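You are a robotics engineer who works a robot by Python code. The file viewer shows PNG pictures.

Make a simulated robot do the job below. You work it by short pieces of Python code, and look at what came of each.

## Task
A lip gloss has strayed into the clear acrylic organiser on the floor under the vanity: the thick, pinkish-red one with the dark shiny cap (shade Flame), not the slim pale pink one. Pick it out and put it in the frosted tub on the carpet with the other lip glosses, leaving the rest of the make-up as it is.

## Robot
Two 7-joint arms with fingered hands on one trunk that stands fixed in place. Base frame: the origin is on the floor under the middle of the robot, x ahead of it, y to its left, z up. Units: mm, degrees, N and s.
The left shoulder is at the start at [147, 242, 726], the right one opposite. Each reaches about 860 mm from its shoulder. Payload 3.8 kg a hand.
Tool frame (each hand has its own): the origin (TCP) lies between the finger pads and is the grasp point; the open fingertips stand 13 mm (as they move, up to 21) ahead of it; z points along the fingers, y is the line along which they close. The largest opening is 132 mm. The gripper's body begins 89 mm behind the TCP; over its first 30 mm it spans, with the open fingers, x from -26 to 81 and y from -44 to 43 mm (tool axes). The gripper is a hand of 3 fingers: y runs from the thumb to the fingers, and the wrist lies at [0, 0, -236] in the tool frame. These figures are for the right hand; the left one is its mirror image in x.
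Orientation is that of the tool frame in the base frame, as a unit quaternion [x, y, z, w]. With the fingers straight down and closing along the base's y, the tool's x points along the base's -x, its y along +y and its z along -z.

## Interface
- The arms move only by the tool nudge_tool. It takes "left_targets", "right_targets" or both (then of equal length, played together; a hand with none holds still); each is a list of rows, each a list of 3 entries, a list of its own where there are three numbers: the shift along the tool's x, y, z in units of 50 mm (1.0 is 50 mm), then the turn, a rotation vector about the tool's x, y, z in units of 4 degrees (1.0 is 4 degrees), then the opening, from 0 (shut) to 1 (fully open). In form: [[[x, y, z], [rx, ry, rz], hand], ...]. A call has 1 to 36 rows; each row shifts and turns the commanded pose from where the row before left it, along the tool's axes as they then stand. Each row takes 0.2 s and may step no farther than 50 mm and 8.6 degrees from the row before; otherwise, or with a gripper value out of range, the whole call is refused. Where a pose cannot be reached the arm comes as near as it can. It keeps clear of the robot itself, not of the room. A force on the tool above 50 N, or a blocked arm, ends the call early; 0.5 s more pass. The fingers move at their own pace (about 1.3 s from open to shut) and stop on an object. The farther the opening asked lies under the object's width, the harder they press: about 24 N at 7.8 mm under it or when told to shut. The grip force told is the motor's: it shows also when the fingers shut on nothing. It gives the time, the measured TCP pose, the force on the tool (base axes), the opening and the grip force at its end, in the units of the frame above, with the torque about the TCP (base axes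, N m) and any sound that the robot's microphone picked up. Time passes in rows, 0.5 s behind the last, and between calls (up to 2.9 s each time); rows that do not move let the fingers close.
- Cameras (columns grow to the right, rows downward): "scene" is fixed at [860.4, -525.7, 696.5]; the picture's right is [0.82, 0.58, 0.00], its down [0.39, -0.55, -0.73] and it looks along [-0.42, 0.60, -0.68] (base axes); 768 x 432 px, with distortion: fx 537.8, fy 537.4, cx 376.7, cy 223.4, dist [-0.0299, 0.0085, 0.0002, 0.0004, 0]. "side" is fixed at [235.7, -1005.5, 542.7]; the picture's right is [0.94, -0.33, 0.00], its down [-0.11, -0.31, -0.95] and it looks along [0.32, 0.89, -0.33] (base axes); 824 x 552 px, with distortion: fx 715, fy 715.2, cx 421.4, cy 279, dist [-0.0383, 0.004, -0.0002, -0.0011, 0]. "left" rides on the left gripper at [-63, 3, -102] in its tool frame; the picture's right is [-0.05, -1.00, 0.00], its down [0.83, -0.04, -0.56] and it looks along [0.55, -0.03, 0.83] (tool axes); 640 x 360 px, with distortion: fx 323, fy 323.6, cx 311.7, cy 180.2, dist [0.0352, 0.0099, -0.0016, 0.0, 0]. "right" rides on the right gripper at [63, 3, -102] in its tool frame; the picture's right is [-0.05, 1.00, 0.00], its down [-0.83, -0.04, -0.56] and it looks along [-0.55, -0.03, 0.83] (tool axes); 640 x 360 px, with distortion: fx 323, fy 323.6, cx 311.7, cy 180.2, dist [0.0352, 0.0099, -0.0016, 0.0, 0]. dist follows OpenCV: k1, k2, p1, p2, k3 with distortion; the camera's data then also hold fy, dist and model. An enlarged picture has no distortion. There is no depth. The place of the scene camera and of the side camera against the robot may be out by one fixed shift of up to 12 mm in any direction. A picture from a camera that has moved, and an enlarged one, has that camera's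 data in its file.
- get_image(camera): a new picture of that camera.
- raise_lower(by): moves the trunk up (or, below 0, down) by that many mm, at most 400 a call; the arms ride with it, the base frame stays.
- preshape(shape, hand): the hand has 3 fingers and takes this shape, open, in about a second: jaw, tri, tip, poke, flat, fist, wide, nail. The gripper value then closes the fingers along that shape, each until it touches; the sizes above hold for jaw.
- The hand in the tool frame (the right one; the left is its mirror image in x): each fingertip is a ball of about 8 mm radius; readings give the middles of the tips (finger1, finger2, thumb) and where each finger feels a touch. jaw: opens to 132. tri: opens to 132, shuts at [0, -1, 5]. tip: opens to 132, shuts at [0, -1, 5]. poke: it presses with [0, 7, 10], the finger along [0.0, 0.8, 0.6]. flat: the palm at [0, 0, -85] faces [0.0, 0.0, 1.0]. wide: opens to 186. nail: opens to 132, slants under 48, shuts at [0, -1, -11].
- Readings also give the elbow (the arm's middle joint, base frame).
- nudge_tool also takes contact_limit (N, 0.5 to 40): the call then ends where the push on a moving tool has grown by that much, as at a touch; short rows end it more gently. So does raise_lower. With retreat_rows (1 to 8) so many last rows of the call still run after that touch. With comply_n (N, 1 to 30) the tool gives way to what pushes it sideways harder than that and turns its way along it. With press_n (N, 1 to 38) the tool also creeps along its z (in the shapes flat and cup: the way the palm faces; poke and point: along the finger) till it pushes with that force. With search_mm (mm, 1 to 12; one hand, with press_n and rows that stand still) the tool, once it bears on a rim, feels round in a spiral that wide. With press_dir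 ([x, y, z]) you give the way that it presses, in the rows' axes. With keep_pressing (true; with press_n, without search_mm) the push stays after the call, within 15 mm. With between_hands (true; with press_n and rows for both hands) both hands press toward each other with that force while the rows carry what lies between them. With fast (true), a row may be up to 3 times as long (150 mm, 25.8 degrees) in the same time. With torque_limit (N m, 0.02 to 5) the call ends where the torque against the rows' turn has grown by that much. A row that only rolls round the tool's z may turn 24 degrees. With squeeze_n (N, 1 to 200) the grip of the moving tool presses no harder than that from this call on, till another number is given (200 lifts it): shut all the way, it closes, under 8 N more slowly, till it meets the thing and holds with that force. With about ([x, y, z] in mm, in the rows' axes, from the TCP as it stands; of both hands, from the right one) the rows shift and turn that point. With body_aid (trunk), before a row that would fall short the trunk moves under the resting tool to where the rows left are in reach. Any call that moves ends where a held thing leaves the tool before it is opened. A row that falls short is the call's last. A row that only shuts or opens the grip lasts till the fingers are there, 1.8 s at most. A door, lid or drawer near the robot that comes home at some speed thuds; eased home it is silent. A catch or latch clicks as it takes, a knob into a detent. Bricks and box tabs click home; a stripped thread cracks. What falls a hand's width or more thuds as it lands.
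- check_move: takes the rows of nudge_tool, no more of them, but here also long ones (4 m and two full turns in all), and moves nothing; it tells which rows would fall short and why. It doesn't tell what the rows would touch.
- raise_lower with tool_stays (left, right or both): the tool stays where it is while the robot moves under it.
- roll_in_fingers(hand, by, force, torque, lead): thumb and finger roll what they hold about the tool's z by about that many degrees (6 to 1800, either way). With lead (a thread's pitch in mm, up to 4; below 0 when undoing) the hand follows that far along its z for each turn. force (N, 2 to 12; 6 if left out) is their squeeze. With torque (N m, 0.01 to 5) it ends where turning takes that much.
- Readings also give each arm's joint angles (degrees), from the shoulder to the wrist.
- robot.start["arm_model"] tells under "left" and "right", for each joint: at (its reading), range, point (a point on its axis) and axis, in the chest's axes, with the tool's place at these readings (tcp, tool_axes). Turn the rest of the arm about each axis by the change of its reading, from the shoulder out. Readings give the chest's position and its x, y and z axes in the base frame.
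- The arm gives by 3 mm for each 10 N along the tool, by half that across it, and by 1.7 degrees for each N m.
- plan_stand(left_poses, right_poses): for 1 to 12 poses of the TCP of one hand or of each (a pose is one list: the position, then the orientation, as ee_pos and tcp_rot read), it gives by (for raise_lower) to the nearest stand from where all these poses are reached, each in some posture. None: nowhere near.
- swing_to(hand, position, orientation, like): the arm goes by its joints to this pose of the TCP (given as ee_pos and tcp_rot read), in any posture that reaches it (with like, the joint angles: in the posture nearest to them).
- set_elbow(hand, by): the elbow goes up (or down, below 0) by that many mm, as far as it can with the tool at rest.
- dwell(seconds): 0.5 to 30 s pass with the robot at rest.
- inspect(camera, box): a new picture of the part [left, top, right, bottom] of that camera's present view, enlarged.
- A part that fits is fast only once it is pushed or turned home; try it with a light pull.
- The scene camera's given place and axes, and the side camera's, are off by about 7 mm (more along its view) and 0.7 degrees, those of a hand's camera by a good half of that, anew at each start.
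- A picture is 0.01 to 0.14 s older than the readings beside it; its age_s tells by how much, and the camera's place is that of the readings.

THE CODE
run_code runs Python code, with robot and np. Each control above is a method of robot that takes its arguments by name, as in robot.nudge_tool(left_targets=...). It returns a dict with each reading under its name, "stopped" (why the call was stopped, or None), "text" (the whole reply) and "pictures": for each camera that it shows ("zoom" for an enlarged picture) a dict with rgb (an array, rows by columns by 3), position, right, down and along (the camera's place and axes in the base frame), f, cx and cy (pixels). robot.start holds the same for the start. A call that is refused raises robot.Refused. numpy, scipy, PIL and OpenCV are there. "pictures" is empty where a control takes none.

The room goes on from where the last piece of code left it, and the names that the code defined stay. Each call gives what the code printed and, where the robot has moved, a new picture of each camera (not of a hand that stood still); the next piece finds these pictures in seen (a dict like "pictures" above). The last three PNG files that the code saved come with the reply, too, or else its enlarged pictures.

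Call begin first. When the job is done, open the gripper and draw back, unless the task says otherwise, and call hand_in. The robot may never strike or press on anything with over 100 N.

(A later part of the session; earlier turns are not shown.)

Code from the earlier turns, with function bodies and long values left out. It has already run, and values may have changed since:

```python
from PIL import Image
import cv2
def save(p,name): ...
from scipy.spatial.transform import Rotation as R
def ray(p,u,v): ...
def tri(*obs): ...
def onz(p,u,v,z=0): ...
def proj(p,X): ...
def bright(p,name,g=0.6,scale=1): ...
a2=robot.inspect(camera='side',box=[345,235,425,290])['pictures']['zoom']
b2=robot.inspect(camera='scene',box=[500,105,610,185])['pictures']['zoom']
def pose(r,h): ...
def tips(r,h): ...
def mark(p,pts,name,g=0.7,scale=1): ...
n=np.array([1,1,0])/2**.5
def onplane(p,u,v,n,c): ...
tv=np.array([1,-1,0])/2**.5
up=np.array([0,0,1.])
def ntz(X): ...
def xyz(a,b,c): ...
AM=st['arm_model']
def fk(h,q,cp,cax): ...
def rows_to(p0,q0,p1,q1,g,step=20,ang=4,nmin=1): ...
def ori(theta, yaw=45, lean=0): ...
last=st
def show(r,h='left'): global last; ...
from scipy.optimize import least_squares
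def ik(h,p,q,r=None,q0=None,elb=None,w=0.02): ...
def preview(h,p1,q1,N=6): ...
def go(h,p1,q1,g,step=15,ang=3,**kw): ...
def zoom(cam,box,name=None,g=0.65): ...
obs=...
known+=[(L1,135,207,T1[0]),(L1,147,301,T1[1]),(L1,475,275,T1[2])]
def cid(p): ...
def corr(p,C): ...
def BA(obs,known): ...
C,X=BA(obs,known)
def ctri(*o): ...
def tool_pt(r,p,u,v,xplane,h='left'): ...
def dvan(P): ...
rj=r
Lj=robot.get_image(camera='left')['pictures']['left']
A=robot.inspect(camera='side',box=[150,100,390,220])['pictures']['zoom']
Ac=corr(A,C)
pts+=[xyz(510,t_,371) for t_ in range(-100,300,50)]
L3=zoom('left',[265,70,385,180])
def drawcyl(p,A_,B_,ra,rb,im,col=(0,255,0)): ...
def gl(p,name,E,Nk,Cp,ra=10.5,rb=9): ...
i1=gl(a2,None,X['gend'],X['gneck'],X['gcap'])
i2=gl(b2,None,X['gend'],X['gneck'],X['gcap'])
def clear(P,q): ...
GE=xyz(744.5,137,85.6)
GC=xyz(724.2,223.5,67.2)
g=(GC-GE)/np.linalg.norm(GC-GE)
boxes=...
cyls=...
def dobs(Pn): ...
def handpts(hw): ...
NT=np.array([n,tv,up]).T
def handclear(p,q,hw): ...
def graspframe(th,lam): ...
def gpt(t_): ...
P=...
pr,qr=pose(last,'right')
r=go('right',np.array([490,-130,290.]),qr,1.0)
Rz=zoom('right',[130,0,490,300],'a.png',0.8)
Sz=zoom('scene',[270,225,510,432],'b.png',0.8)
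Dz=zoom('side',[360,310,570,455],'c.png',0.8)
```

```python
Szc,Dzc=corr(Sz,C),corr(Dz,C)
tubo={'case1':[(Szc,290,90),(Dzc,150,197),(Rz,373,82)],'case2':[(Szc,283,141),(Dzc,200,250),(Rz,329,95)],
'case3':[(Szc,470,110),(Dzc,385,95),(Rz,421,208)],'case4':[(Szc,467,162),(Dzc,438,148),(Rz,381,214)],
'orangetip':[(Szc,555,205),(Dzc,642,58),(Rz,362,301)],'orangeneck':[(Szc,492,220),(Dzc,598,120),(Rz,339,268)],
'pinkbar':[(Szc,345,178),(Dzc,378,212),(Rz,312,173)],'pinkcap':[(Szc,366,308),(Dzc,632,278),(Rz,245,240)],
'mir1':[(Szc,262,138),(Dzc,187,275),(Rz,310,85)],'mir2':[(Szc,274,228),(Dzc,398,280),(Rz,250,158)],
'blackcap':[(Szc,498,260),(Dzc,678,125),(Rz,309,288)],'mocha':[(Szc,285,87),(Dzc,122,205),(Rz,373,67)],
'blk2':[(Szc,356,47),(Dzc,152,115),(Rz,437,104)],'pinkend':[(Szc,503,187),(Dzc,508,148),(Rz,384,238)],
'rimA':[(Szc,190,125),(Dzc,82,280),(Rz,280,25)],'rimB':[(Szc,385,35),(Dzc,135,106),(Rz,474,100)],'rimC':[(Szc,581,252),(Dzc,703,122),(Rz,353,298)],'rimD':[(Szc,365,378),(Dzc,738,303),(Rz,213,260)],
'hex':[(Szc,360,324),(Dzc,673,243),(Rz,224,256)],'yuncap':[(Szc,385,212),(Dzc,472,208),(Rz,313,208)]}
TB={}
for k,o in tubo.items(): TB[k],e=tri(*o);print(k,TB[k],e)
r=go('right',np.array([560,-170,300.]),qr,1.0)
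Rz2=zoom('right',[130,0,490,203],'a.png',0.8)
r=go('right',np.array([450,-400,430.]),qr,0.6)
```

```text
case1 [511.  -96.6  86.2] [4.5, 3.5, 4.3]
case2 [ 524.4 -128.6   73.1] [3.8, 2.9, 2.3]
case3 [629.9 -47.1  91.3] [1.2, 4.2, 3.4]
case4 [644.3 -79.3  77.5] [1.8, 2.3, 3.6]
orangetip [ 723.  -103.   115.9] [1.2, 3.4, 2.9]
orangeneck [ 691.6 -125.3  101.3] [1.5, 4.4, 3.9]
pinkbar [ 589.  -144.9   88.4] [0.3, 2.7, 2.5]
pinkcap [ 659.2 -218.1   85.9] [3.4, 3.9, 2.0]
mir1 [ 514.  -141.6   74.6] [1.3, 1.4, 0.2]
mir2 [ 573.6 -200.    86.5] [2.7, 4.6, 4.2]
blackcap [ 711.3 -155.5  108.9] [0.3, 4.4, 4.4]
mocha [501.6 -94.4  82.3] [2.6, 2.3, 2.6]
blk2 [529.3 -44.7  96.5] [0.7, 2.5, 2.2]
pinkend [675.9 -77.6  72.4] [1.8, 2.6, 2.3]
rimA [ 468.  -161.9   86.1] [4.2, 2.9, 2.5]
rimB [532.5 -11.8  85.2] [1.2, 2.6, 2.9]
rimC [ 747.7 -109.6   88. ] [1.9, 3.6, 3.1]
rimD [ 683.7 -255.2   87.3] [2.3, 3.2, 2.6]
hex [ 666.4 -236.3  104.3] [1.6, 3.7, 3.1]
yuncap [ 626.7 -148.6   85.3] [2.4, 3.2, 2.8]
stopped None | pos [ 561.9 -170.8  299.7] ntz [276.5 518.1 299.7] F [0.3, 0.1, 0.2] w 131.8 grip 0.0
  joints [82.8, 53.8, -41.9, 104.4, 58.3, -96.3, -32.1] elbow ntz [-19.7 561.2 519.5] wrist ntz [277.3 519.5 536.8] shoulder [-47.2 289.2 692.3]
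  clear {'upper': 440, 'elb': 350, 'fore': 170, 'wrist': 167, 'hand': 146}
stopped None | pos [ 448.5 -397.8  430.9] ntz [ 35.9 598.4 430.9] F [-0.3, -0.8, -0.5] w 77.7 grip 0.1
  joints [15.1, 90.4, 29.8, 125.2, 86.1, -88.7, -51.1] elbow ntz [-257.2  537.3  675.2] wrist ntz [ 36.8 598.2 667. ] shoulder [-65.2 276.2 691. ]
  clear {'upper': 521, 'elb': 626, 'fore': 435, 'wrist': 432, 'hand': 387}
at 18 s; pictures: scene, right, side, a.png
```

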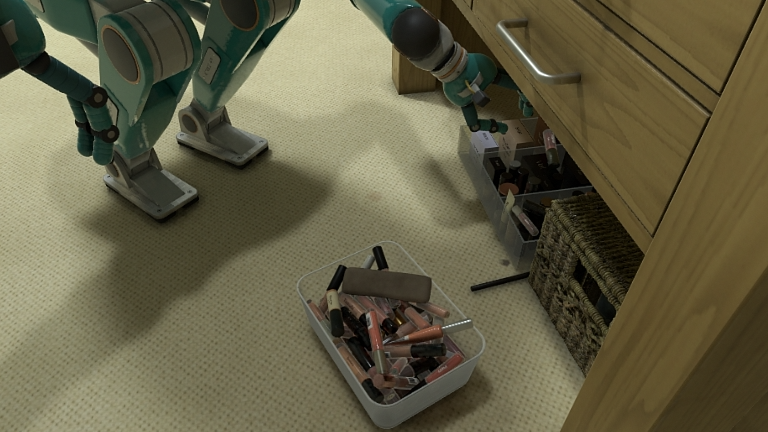

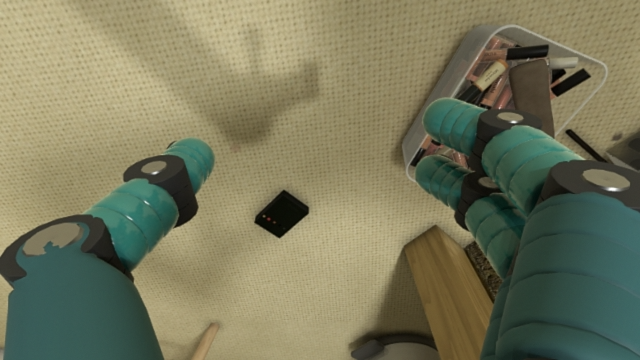

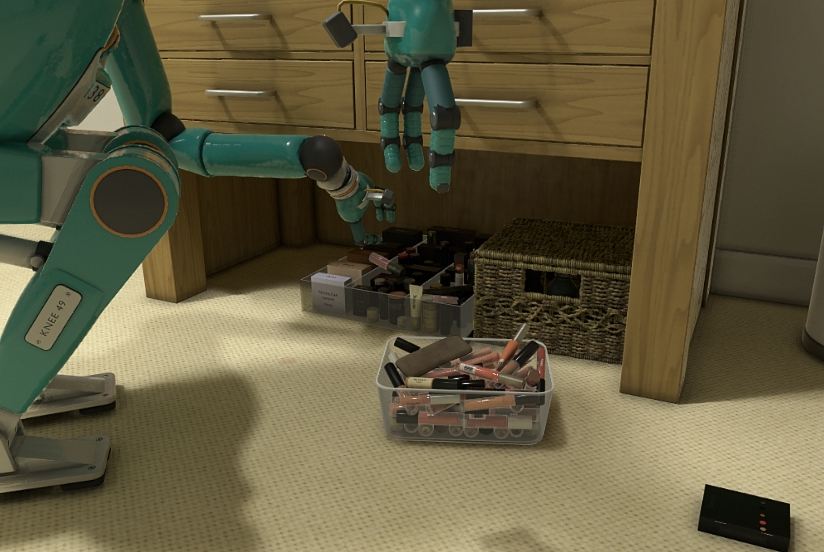

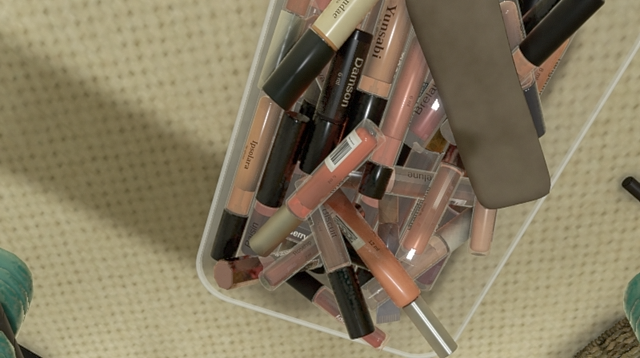

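```python
qg=graspframe(31,0);pg=gpt(185)-qg.apply([0,0,6.5])
print('grasp',ntz(pg),handclear(pg,qg,22.5))
def ik_t(p,q,et):
    rg=np.array(AM['left']['range']);r=last
    def f(x):
        P,Rm=fk('left',x,r['chest position'],r['chest axes'])
        return np.concatenate([P[7]-p,np.degrees((q.inv()*R.from_matrix(Rm)).as_rotvec())*4,[0.05*(P[3]@tv-et)]])
    s=least_squares(f,np.array(r['left_joint angles']),bounds=(rg[:,0],rg[:,1]))
    return s.x,fk('left',s.x,r['chest position'],r['chest axes'])[0]
for et in (-40,-20,0,20,40,60,80):
    x,P=ik_t(pg,qg,et);print(et,x,ntz(P[3]),clear(P,qg))
W1=xyz(635,185,150);QW1=graspframe(48,0)
print(handclear(W1,QW1,25))
preview('left',W1,QW1,3)
r=go('left',W1,QW1,0.25,step=10)
r=robot.set_elbow(hand='left',by=-40);show(r)
P,_=fk('left',r['left_joint angles'],r['chest position'],r['chest axes']);print(clear(P,pose(r,'left')[1]))
```

```text
grasp [729.7 185.3  80.8] {'div': 4.9, 'veil': 0.8, 'beige': 10.8}
-40 [ 67.7  38.3 -33.4  57.    5.5 -58.6  69.7] [484.7 -31.  432.6] {'upper': -50, 'elb': -43, 'fore': -35, 'wrist': 53, 'hand': 54}
-20 [ 63.6  27.3  -9.2  56.7  -9.1 -58.1  54.7] [439.2 -20.  404.5] {'upper': -7, 'elb': -15, 'fore': -9, 'wrist': 53, 'hand': 54}
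0 [ 63.4  18.9   7.3  56.7 -19.5 -55.9  44.2] [408.1  -0.  392.8] {'upper': 24, 'elb': 10, 'fore': 10, 'wrist': 53, 'hand': 54}
20 [ 64.8  12.9  19.4  56.8 -27.  -53.3  36.7] [387.9  20.  389.5] {'upper': 43, 'elb': 25, 'fore': 17, 'wrist': 53, 'hand': 54}
40 [ 66.9   8.   30.   56.9 -33.1 -50.4  30.3] [373.2  40.  390.4] {'upper': 55, 'elb': 35, 'fore': 20, 'wrist': 53, 'hand': 54}
60 [ 69.6   3.9  40.1  57.1 -38.6 -47.2  24.5] [362.5  60.  394.3] {'upper': 64, 'elb': 42, 'fore': 20, 'wrist': 53, 'hand': 54}
80 [ 72.9   0.5  50.2  57.3 -43.7 -43.8  19. ] [355.1  80.  400.8] {'upper': 69, 'elb': 46, 'fore': 18, 'wrist': 53, 'hand': 54}
{}
0.0 0.0 [ 47.3   5.8  -4.1  94.9 -42.5 -69.4  65.3] [294.4 -39.8 364.6] {'upper': 125, 'elb': 122, 'fore': 38, 'wrist': 35, 'hand': 21}
0.33 0.0 [ 45.8   5.8  -1.9  93.4 -42.9 -65.6  60.5] [290.5 -48.  364.2] {'upper': 129, 'elb': 126, 'fore': 38, 'wrist': 35, 'hand': 29}
0.67 0.0 [ 44.4   5.6   0.5  91.7 -43.4 -61.5  55.7] [286.6 -54.8 364. ] {'upper': 132, 'elb': 130, 'fore': 41, 'wrist': 38, 'hand': 37}
1.0 0.0 [ 43.4   5.3   3.1  89.6 -44.1 -57.3  50.8] [283.  -60.1 364. ] {'upper': 134, 'elb': 134, 'fore': 48, 'wrist': 45, 'hand': 46}
stopped None | pos [578.8 318.3 150.1] ntz [634.3 184.2 150.1] F [0.3, 0.6, 0.5] w 33.9 grip 0.1
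  joints [47.5, 29.2, -23.7, 89.9, -29.1, -73.2, 73.8] elbow ntz [ 393.3 -103.4  389.5] wrist ntz [457.3 176.5 305.2] shoulder [284.3 -58.3 687.6]
  clear {'upper': 38, 'elb': 47, 'fore': 46, 'wrist': 44, 'hand': 45}
stopped None | pos [578.9 318.7 149.9] ntz [634.7 184.  149.9] F [0.3, 0.4, -0.4] w 33.9 grip 0.1
  joints [44.7, 20.2, -13.0, 89.5, -35.4, -67.7, 64.7] elbow ntz [350.1 -93.8 372.9] wrist ntz [455.3 176.3 305.4] shoulder [281.4 -58.9 688.8]
{'upper': 82, 'elb': 88, 'fore': 48, 'wrist': 45, 'hand': 46}
at 21 s; pictures: scene, left, side
```

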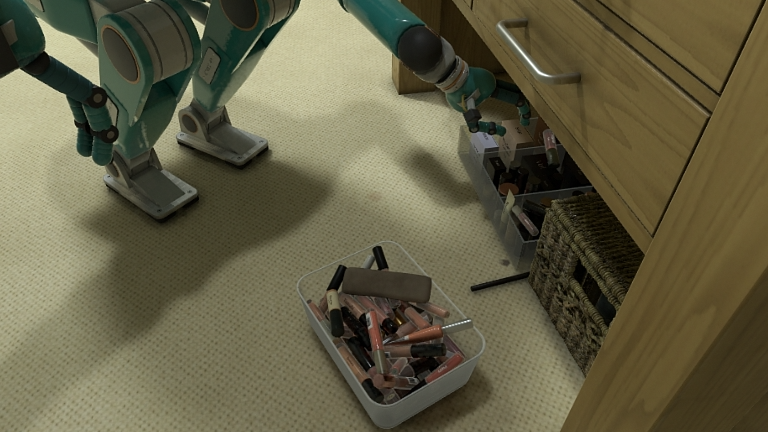

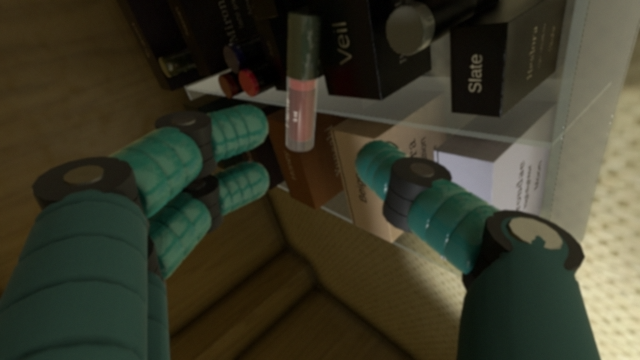

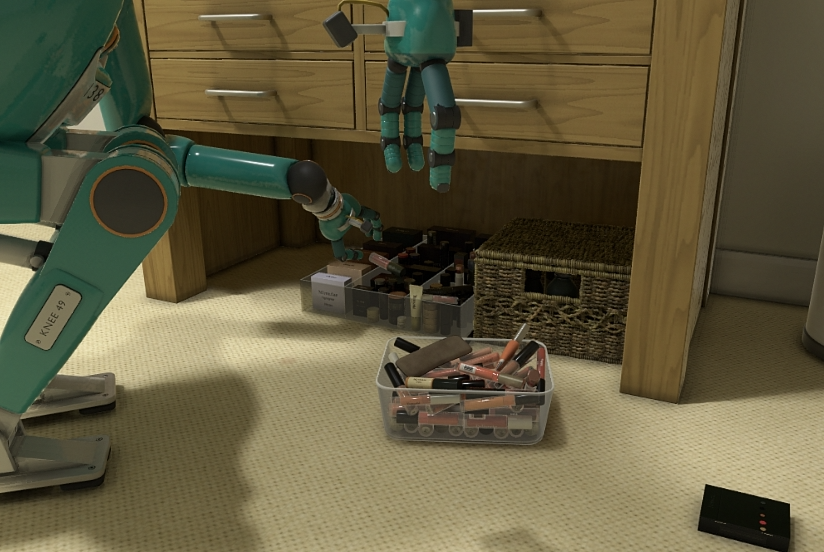

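```python
L4=zoom('left',[200,0,480,158]);r4=last
def armclear(r=None):
    r=r or last
    P,_=fk('left',r['left_joint angles'],r['chest position'],r['chest axes']);return clear(P,pose(r,'left')[1]),ntz(P[3])
def creep(p1,q1,gr,seg=14,sang=3,elbow=True,lim=8,**kw):
    global last
    p0,q0=pose(last,'left');rv=(q0.inv()*q1).as_rotvec()
    N=max(1,int(np.ceil(np.linalg.norm(p1-p0)/seg)),int(np.ceil(np.degrees(np.linalg.norm(rv))/sang)))
    for i in range(1,N+1):
        pa,qa=pose(last,'left')
        r=robot.nudge_tool(left_targets=rows_to(pa,qa,p0+(p1-p0)*i/N,q0*R.from_rotvec(rv*i/N),gr,7,1.5),**kw);last=r
        c,e=armclear();s=f"{i}/{N} {ntz(r['left_ee_pos'])} F{r['left_contact_force']} elb{e} min {min(c.values())}"
        if r['stopped']: print(s,r['text']);return False
        if elbow:
            last=robot.set_elbow(hand='left',by=-30);c,e=armclear();s+=f" -> elb{e} {c}"
        print(s)
        if min(c.values())<lim: print('tight');return False
    return True
W2=xyz(690,185,125);QW2=graspframe(45,0)
print(handclear(W2,QW2,25))
creep(W2,QW2,0.25)
```

```text
{}
1/5 [644.6 185.8 145.9] F[-0.1, -0.1, 0.6] elb[354.3 -89.7 374.9] min 42 -> elb[330.3 -79.7 369.6] {'upper': 97, 'elb': 98, 'fore': 44, 'wrist': 41, 'hand': 42}
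2/5 [657.8 184.  139.3] F[-1.2, -0.2, 0.0] elb[339.7 -75.  370.9] min 37 -> elb[339.4 -75.5 370.9] {'upper': 89, 'elb': 87, 'fore': 41, 'wrist': 38, 'hand': 39}
3/5 [667.1 185.4 135.6] F[0.0, 0.2, 0.0] elb[346.5 -70.8 372. ] min 38 -> elb[317.9 -53.5 367.6] {'upper': 107, 'elb': 101, 'fore': 40, 'wrist': 37, 'hand': 38}
4/5 [679.9 185.5 127.9] F[0.6, -0.1, -0.3] elb[328.2 -45.9 369. ] min 40 -> elb[328.2 -45.9 369. ] {'upper': 98, 'elb': 91, 'fore': 40, 'wrist': 40, 'hand': 41}
5/5 [689.6 185.  126.6] F[0.0, -0.3, 0.2] elb[336.4 -44.7 370.3] min 39 -> elb[336.7 -44.2 370.3] {'upper': 91, 'elb': 82, 'fore': 39, 'wrist': 42, 'hand': 43}
at 28 s; pictures: scene, left, side, 047_zoom.png
```

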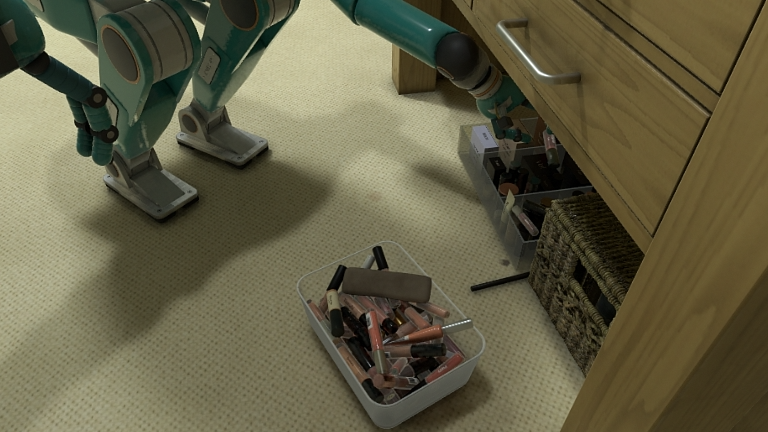

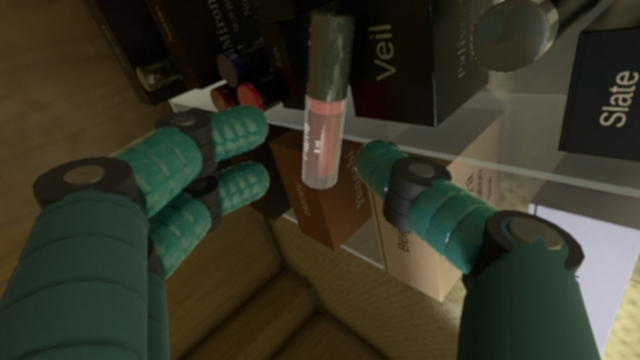

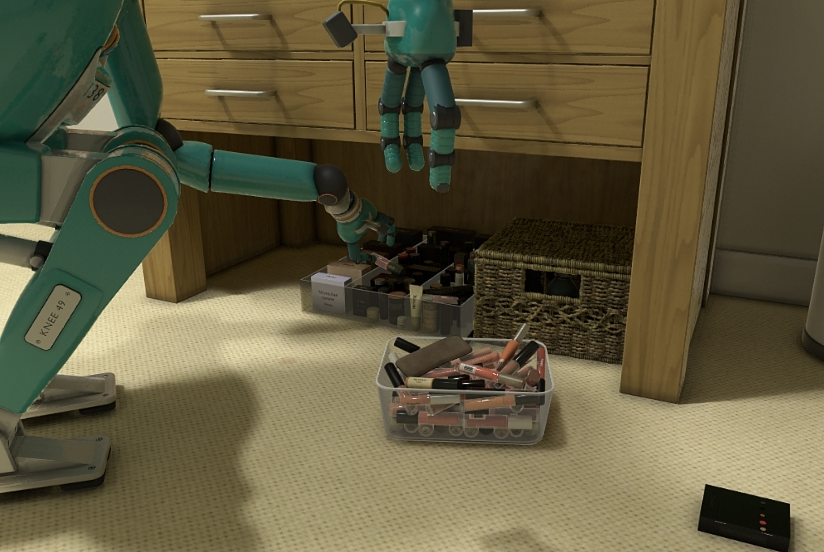

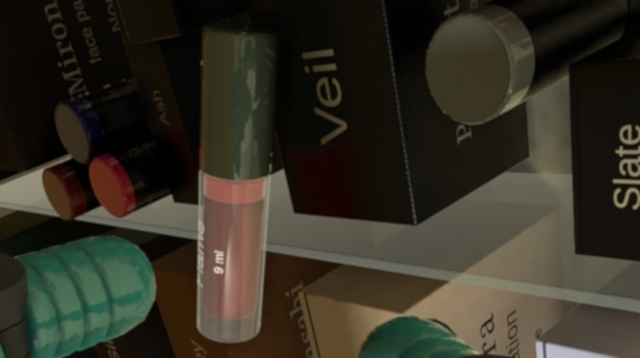

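```python
L5=zoom('left',[200,0,480,200]);r5=last
QW3=graspframe(35,0);W3=gpt(185)-QW3.apply([0,0,6.5+27])
print(ntz(W3),handclear(W3,QW3,25))
creep(W3,QW3,0.25)
r=robot.dwell(seconds=0.5);show(r);r6=r
L6=zoom('left',[200,20,440,220]);S6=zoom('side',[330,215,450,295]);E6=zoom('scene',[490,95,610,185])
def gl2(p,r,E=None,Cp=None):
    E=GE if E is None else E;Cp=GC if Cp is None else Cp
    im=gl(p,None,E,(E*0.44+Cp*0.56),Cp,10.3,10)
    for P in tips(r,'left'):
        pc=corr(p,C);uv=proj(pc,P);rad=8.2*pc['f']/((P-pc['position'])@pc['along'])
        cv2.circle(im,(int(round(uv[0])),int(round(uv[1]))),int(rad),(255,0,0),1)
    return im
Image.fromarray(cv2.resize(gl2(L6,r),None,fx=1.6,fy=1.6,interpolation=cv2.INTER_CUBIC)).save('a.png');Image.fromarray(gl2(S6,r)).save('b.png');Image.fromarray(gl2(E6,r)).save('c.png')
```

```text
[713.3 186.  102.3] {}
1/4 [694.4 185.4 120.8] F[1.2, -0.7, -0.4] elb[345.4 -37.8 372.2] min 35 -> elb[345.5 -37.9 372.2] {'upper': 84, 'elb': 72, 'fore': 35, 'wrist': 41, 'hand': 42}
2/4 [700.7 184.4 112.5] F[-0.1, 0.3, 0.0] elb[355.5 -31.6 374.7] min 31 -> elb[355.5 -31.6 374.7] {'upper': 74, 'elb': 61, 'fore': 31, 'wrist': 42, 'hand': 43}
3/4 [708.8 184.4 107.9] F[0.8, 0.2, -0.2] elb[366.5 -23.3 378.1] min 24 -> elb[366.1 -23.  378. ] {'upper': 65, 'elb': 49, 'fore': 25, 'wrist': 39, 'hand': 40}
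4/4 [712.7 187.9 101.8] F[-1.1, -0.6, 0.0] elb[375.4 -15.1 381.5] min 21 -> elb[375.4 -15.1 381.5] {'upper': 56, 'elb': 39, 'fore': 21, 'wrist': 39, 'hand': 40}
stopped None | pos [636.9 371.2 101.9] ntz [712.8 187.9 101.9] F [-0.1, -0.9, 0.6] w 33.9 grip 0.1
  joints [58.4, 15.3, 8.7, 67.4, -25.0, -57.6, 44.0] elbow ntz [375.6 -15.3 382.7] wrist ntz [570.1 193.6 292.5] shoulder [283.9 -54.7 689.5]
at 33 s; pictures: scene, left, side, a.png, b.png, c.png
```

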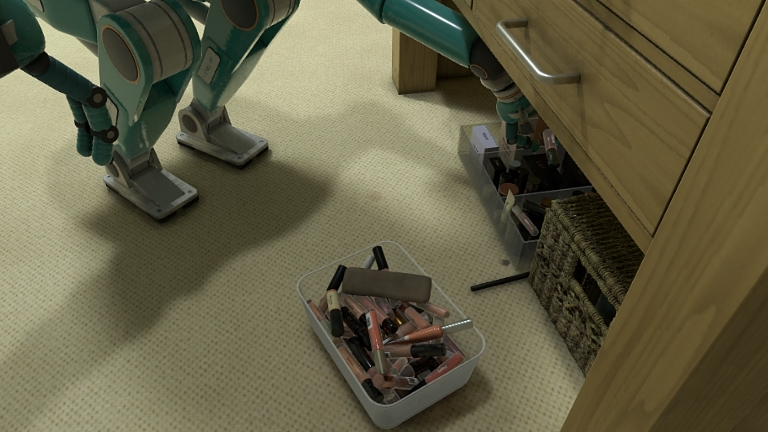

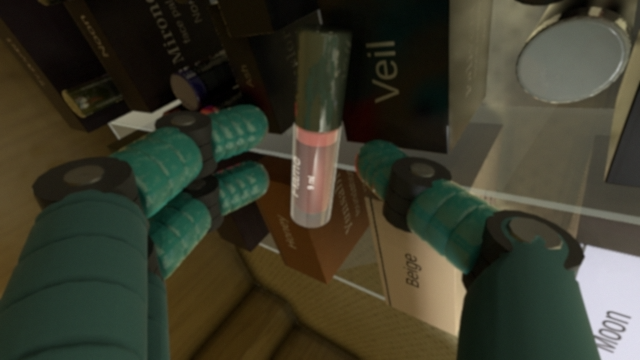

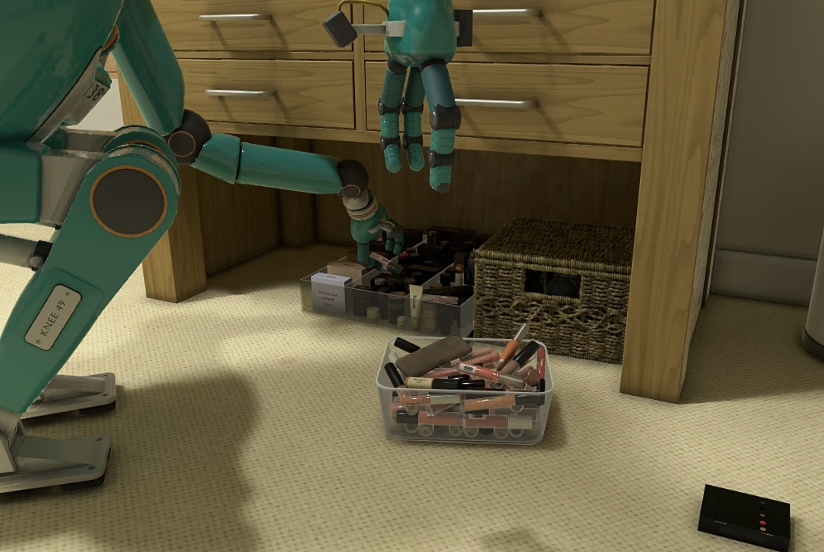

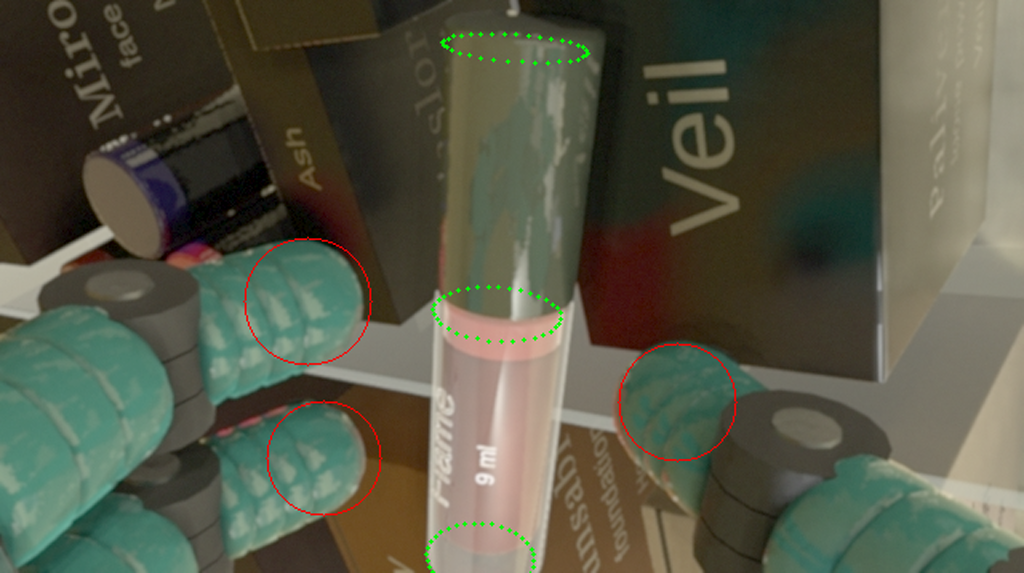

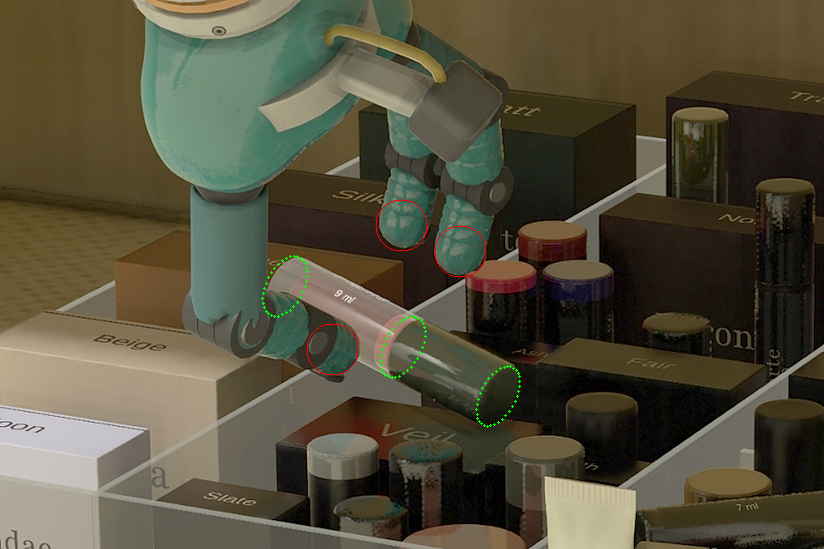

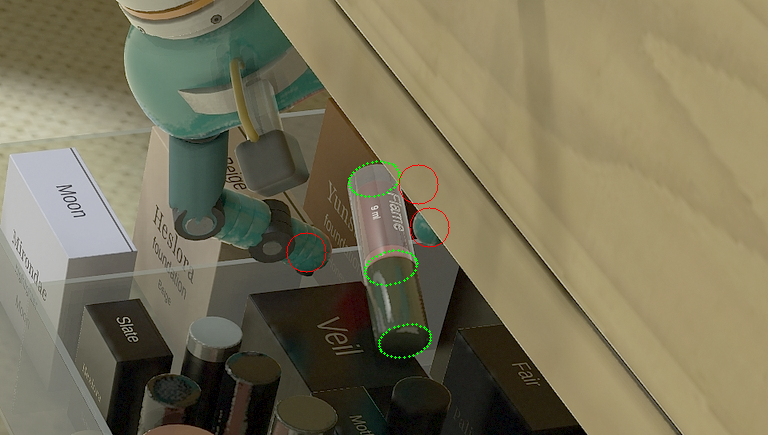

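```python
k=1.6
obs['veilFL']+=[(L6,880/k,380/k),(L4,416,223),(E6,249,292)]
obs['veilBL']+=[(L6,590/k,342/k),(L4,294,212),(S6,356,397)]
obs['blue']+=[(L6,122/k,203/k),(L4,73,133),(S6,578,270)]
obs['pink']+=[(L4,111,185),(S6,501,269)]
obs['silver']+=[(L4,470,69),(S6,342,445),(E6,213,330)]
obs['fairFL']+=[(L6,375/k,38/k)]
obs['slateBL']+=[(L4,576,253)];obs['slateBR']+=[(L4,570,65)];obs['beigeBR']+=[(L4,305,288)]
obs['gend']+=[(L4,229,322)];obs['gneck']+=[(L6,504/k,316/k),(L4,235,175)];obs['gcap']+=[(L6,525/k,33/k),(L4,240,33)]
T6=tips(r6,'left')
known+=[(S6,460,251,T6[0]),(S6,403,222,T6[1]),(S6,335,349,T6[2]),(E6,307,250,T6[2]),(L6,300/k,303/k,T6[0]),(L6,310/k,458/k,T6[1]),(L6,675/k,402/k,T6[2])]
C,X=BA(obs,known)
print(np.round(C,2).tolist())
for kk in ['veilFL','veilBL','gend','gneck','gcap','beigeBR','silver']: print(kk,ntz(X[kk]),[np.round(proj(corr(p,C),X[kk])-[u,v]).tolist() for p,u,v in obs[kk]])
for p,u,v,P in known[-7:]: print(proj(corr(p,C),P)-[u,v],end=' ')
r=robot.nudge_tool(left_targets=[[[0,0,0],[0,0,0],0.22]]);r=robot.dwell(seconds=0.7);show(r);print(r['left_fingertips'])
```

```text
[[-0.01, -0.18, 0.03, 0.2, -0.56, -13.65], [-0.26, -0.1, 0.78, 8.48, 2.23, -1.44], [0.01, 0.04, -0.31, -0.77, 0.96, -0.25]]
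veilFL [679.9 169.3  57.4] [[1.0, -1.0], [-1.0, -0.0], [-1.0, 2.0], [3.0, 3.0], [-3.0, 1.0], [1.0, -4.0], [-1.0, 3.0]]
veilBL [730.  169.4  57.2] [[1.0, 0.0], [-0.0, 1.0], [1.0, 3.0], [-1.0, 0.0], [1.0, -5.0], [-1.0, -1.0]]
gend [742.6 137.9  86. ] [[6.0, -1.0], [-1.0, 2.0], [-0.0, 3.0], [1.0, 2.0], [1.0, 4.0]]
gneck [731.3 185.6  75.5] [[0.0, -2.0], [-0.0, 1.0], [-1.0, 1.0], [3.0, -2.0], [-1.0, -2.0], [2.0, 3.0]]
gcap [722.4 224.1  67.9] [[-0.0, 1.0], [-1.0, -2.0], [4.0, -4.0], [-3.0, 4.0], [1.0, -4.0]]
beigeBR [711.2 153.5  77.3] [[-1.0, 0.0], [0.0, 1.0], [1.0, 0.0], [1.0, 4.0], [-4.0, -1.0]]
silver [646.8 210.5  73. ] [[-2.0, 1.0], [-0.0, -1.0], [1.0, -2.0], [-1.0, 1.0], [-2.0, -1.0], [-1.0, -0.0], [1.0, 2.0]]
[ 1.2 -1.2] [-0.9  1.6] [-1.8 -0.6] [1.5 1.7] [ 2.1 -1.9] [5.4 0.3] [1.  0.9] stopped None | pos [636.9 371.1 101.9] ntz [712.8 187.9 101.9] F [0.2, -0.1, -0.4] w 28.2 grip 0.1
  joints [58.4, 15.3, 8.7, 67.4, -25.0, -57.6, 44.0] elbow ntz [375.6 -15.3 382.7] wrist ntz [570.1 193.6 292.5] shoulder [283.9 -54.7 689.5]
[[-12.5, 21.7, 5.1], [12.2, 22.4, 5.4], [-0.9, -24.2, 3.9]]
at 35 s; pictures: scene, left, side
```

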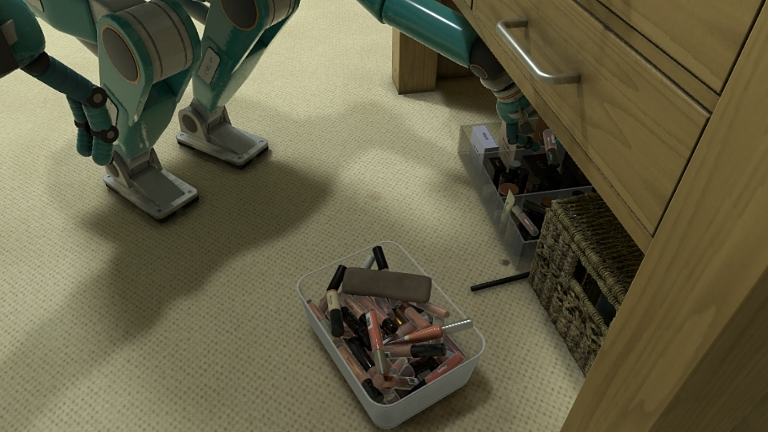

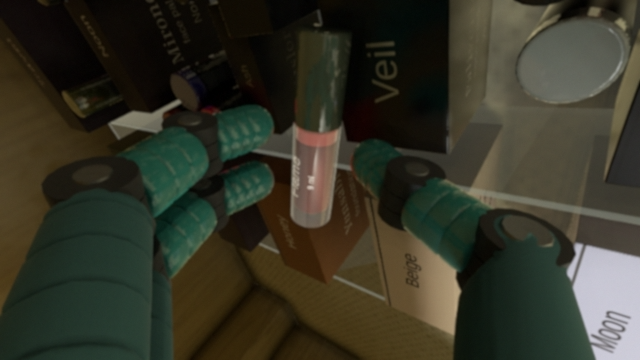

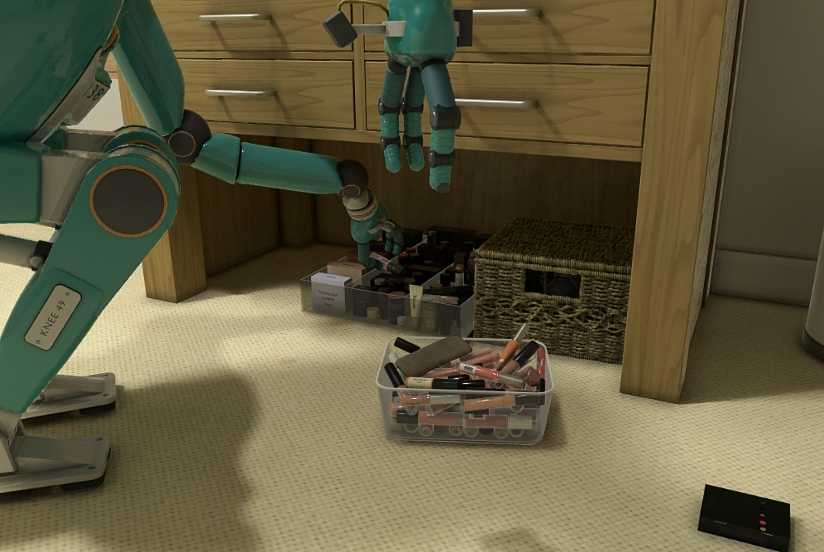

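```python
GE=xyz(742.9,137.5,86);GC=xyz(722.6,224,67.6);g=(GC-GE)/np.linalg.norm(GC-GE)
qg=graspframe(32.5,0);pg=gpt(185)-qg.apply([0,-0.8,7.0])
print('grasp',ntz(pg),handclear(pg,qg,22.5))
def fine(p1,q1,gr,step=2.5,ang=0.6,**kw):
    global last
    pa,qa=pose(last,'left')
    rows=rows_to(pa,qa,p1,q1,gr,step,ang)
    r=robot.nudge_tool(left_targets=rows,**kw);last=r
    if r['stopped']: print(r['text'])
    r=robot.dwell(seconds=0.5);last=r
    pa,qa=pose(r,'left')
    print(ntz(pa),'err tool',q1.inv().apply(pa-p1),'rot',np.degrees((q1.inv()*qa).as_rotvec()),'F',r['left_contact_force'],'w',r['left_gripper_width'],armclear())
    return r
def looks():
    r=last
    L=zoom('left',[200,40,440,260]);S=zoom('side',[345,230,435,290]);E=zoom('scene',[505,115,595,180])
    Image.fromarray(cv2.resize(gl2(L,r),None,fx=1.6,fy=1.6,interpolation=cv2.INTER_CUBIC)).save('a.png');Image.fromarray(gl2(S,r)).save('b.png');Image.fromarray(gl2(E,r)).save('c.png')
    return L,S,E
fine(pg-qg.apply([0,0,12]),qg,0.22,contact_limit=3)
_=looks()
```

```text
grasp [728.5 185.5  82.1] {'div': 5.1, 'veil': 1.6, 'beige': 10.7}
[721.8 185.5  94. ] err tool [ 0.9  1.  -1.6] rot [ 0.3 -0.3  0.3] F [-1.2, -0.6, 1.0] w 28.2 ({'upper': 41, 'elb': 24, 'fore': 14, 'wrist': 42, 'hand': 43}, array([390.1,  -5.4, 387.6]))
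at 37 s; pictures: scene, left, side, a.png, b.png, c.png
```

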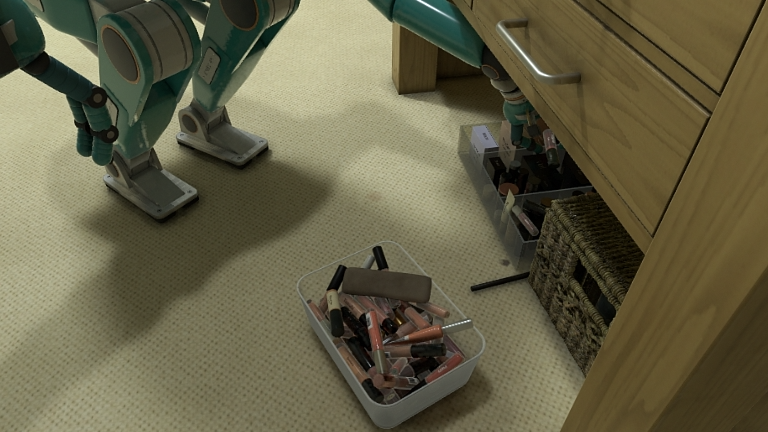

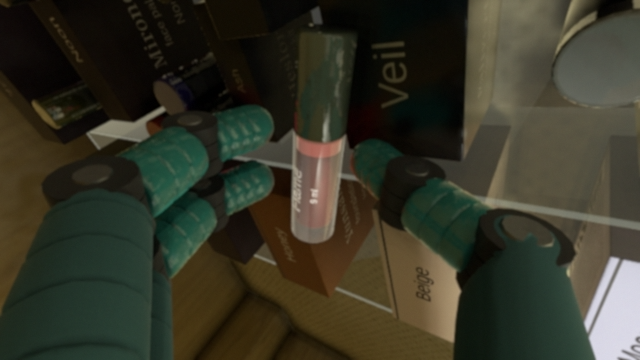

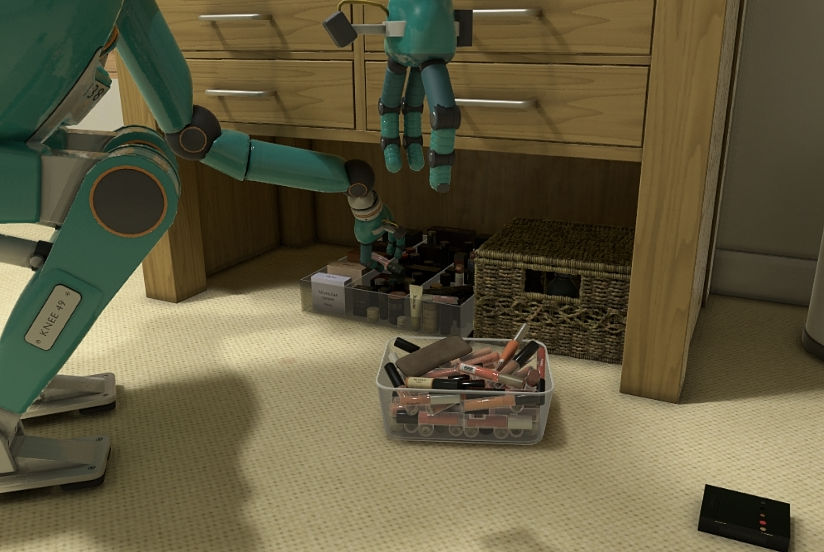

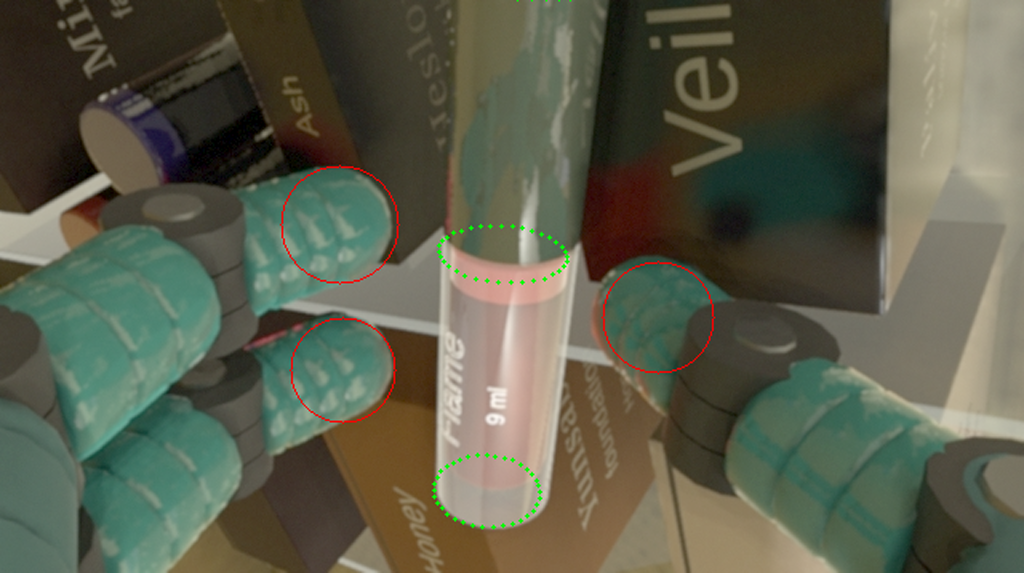

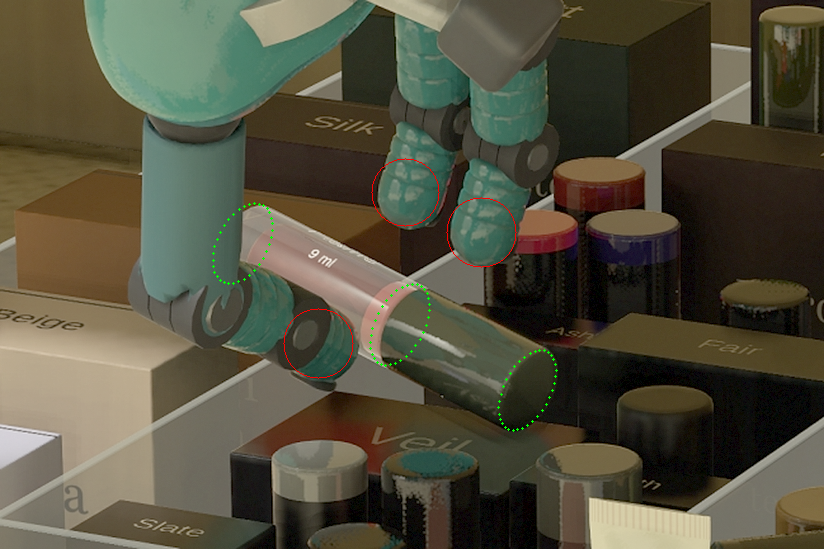

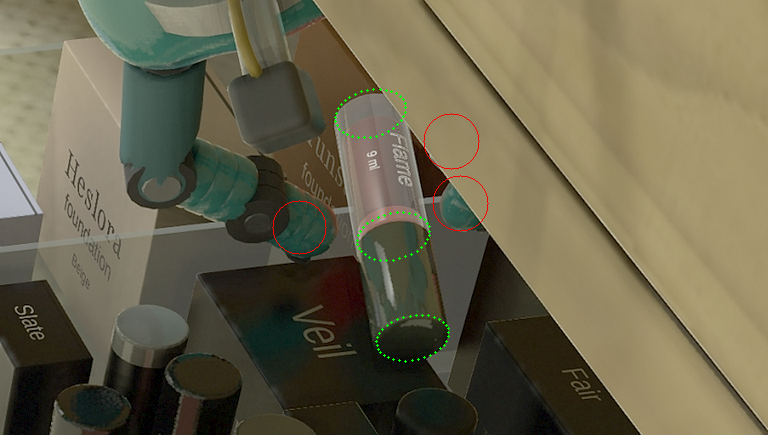

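```python
r=robot.nudge_tool(left_targets=[[[-0.15/50,-0.2/50,2/50],[0,0,0],0.22]]*6,contact_limit=2.5);print(r['text'] if r['stopped'] else '')
r=robot.dwell(seconds=0.6);last=r
pa,qa=pose(r,'left');print(ntz(pa),qg.inv().apply(pa-pg),r['left_contact_force'],armclear(),r['left_fingertips'])
print('gloss in tool',qa.inv().apply(gpt(185)-pa),qa.inv().apply(g)*100)
print([ntz(t_) for t_ in tips(r,'left')],[k for k in r.keys() if 'touch' in k])
_=looks()
```

```text
clock: 38.7
left_ee_pos: [644.5, 383.9, 85.6]
left_tcp_rot: [0.492, 0.82, 0.288, 0.05]
left_contact_force: [-0.3, 0.3, 1.6]
left_moment: [0.01, 0.04, 0.0]
left_gripper_width: 28.2
left_grasp_force: 0.1
left_shape: jaw
left_fingertips: [[-12.5, 21.7, 5.1], [12.2, 22.4, 5.4], [-0.2, -22.8, 3.3]]
left_touch: [-, -, [-5.3, -24.7, 14.3]]
left_joint angles: [62.5, 17.2, 9.8, 58.6, -22.2, -55.1, 42.7]
left_elbow: [278.9, 279.9, 387.8]
right_ee_pos: [448.5, -397.8, 430.7]
right_tcp_rot: [0.0, 1.0, 0.001, -0.001]
right_contact_force: [0.0, -0.3, -0.4]
right_moment: [0.0, 0.03, 0.02]
right_gripper_width: 77.7
right_grasp_force: 0.0
right_shape: jaw
right_fingertips: [[11.8, 47.6, 5.1], [-12.2, 46.6, 5.2], [0.1, -48.6, 4.7]]
right_joint angles: [15.2, 90.6, 29.4, 125.2, 86.0, -88.5, -50.9]
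right_elbow: [199.0, -559.7, 677.5]
left joints allow a turn about the tool's z of: [300.0, -280.0]
trunk travel left (down, up): [0.0, 482.0]
chest position: [130.0, -0.6, 710.8]
chest axes: [[0.6748, 0.0, -0.738], [0.0, 1.0, 0.0], [0.738, 0.0, 0.6748]]
stopped in row 6 (left hand): the force on the tool changed by as much as was asked; the commanded pose now lies on the row's line, as far along as the tool got
[727.  184.3  85.7] [ 1.6  0.4 -3.7] [-0.2, 0.9, 1.6] ({'upper': 35, 'elb': 20, 'fore': 15, 'wrist': 51, 'hand': 52}, array([396.1,  -0.3, 390.5])) [[-12.5, 21.7, 5.1], [12.2, 22.4, 5.4], [-0.2, -22.8, 3.3]]
gloss in tool [-1.6 -1.1 10.7] [-100.     0.4    0.4]
[array([744.3, 202.5,  90.3]), array([750.7, 179.2,  95.4]), array([710.7, 177.4,  71. ])] ['left_touch']
at 39 s; pictures: scene, left, side, a.png, b.png, c.png
```

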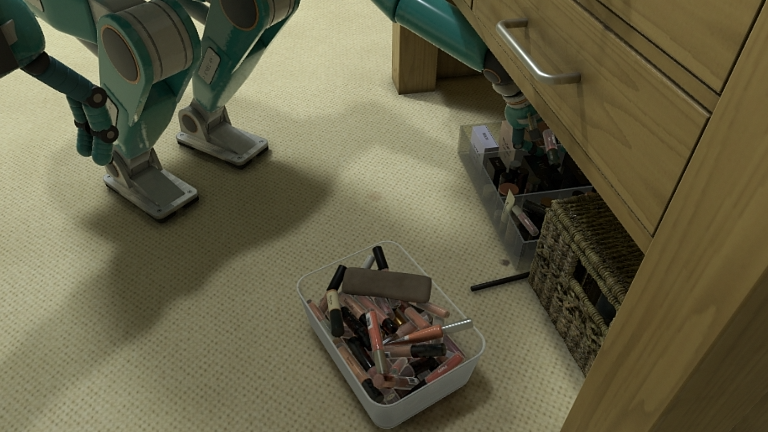

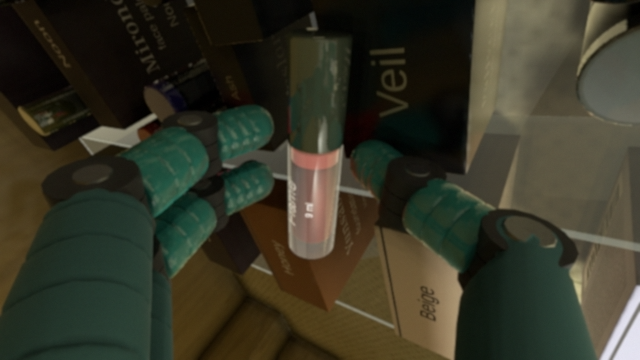

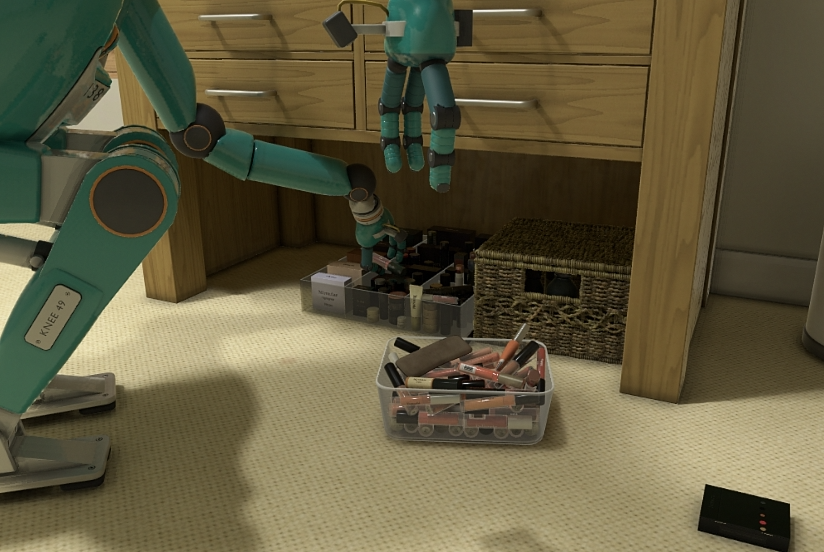

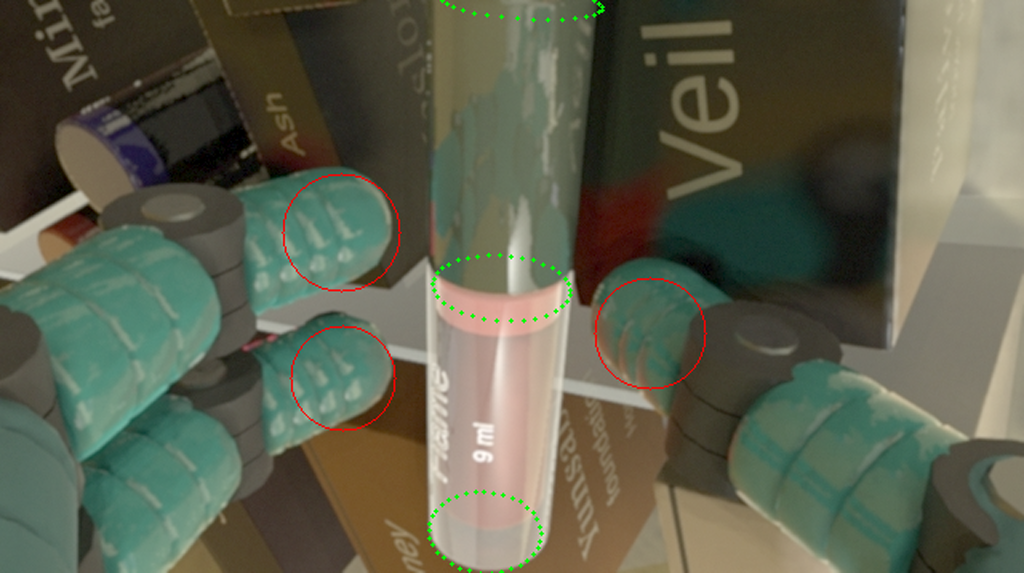

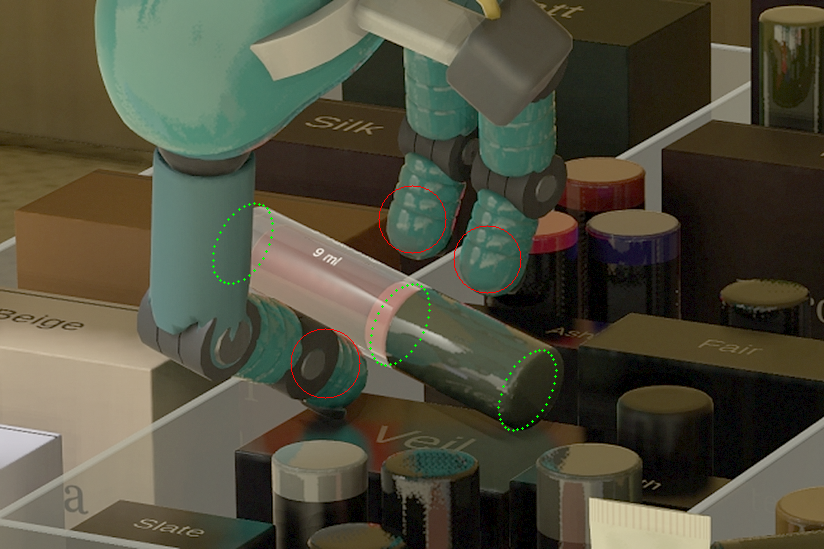

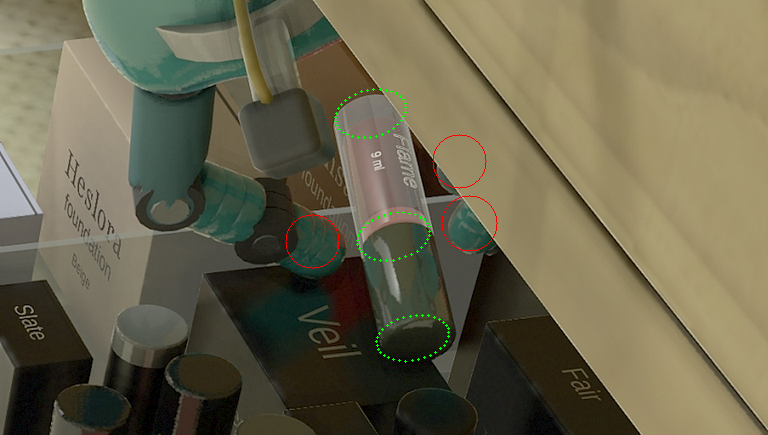

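```python
r=robot.nudge_tool(left_targets=[[[0,0,0],[0,0,0],0.0]]+[[[0,0,0],[0,0,0],0.0]]*3,squeeze_n=6);last=r
print({k:r[k] for k in r if k.startswith('left') or k=='stopped'})
_=looks()
```

```text
{'stopped': None, 'left_ee_pos': [644.5, 384.0, 83.9], 'left_tcp_rot': [0.492, 0.82, 0.288, 0.05], 'left_contact_force': [0.4, 0.0, 0.1], 'left_mean force': [-0.06, -0.05, 0.13], 'left_moment': [0.0, 0.01, 0.0], 'left_gripper_width': 15.0, 'left_grasp_force': 5.8, 'left_shape': 'jaw', 'left_fingertips': [[-12.3, 17.9, 6.1], [12.1, 16.2, 6.3], [0.4, -17.3, 4.4]], 'left_touch': [[-11.4, 11.1, 6.0], [11.1, 10.3, 6.2], [-0.3, -9.7, 4.5]], 'left_joint angles': [62.4, 17.2, 9.9, 58.7, -22.2, -55.1, 42.7], 'left_elbow': [279.4, 283.0, 386.6], "left joints allow a turn about the tool's z of": [300.0, -280.0]}
at 41 s; pictures: scene, left, side, a.png, b.png, c.png
```

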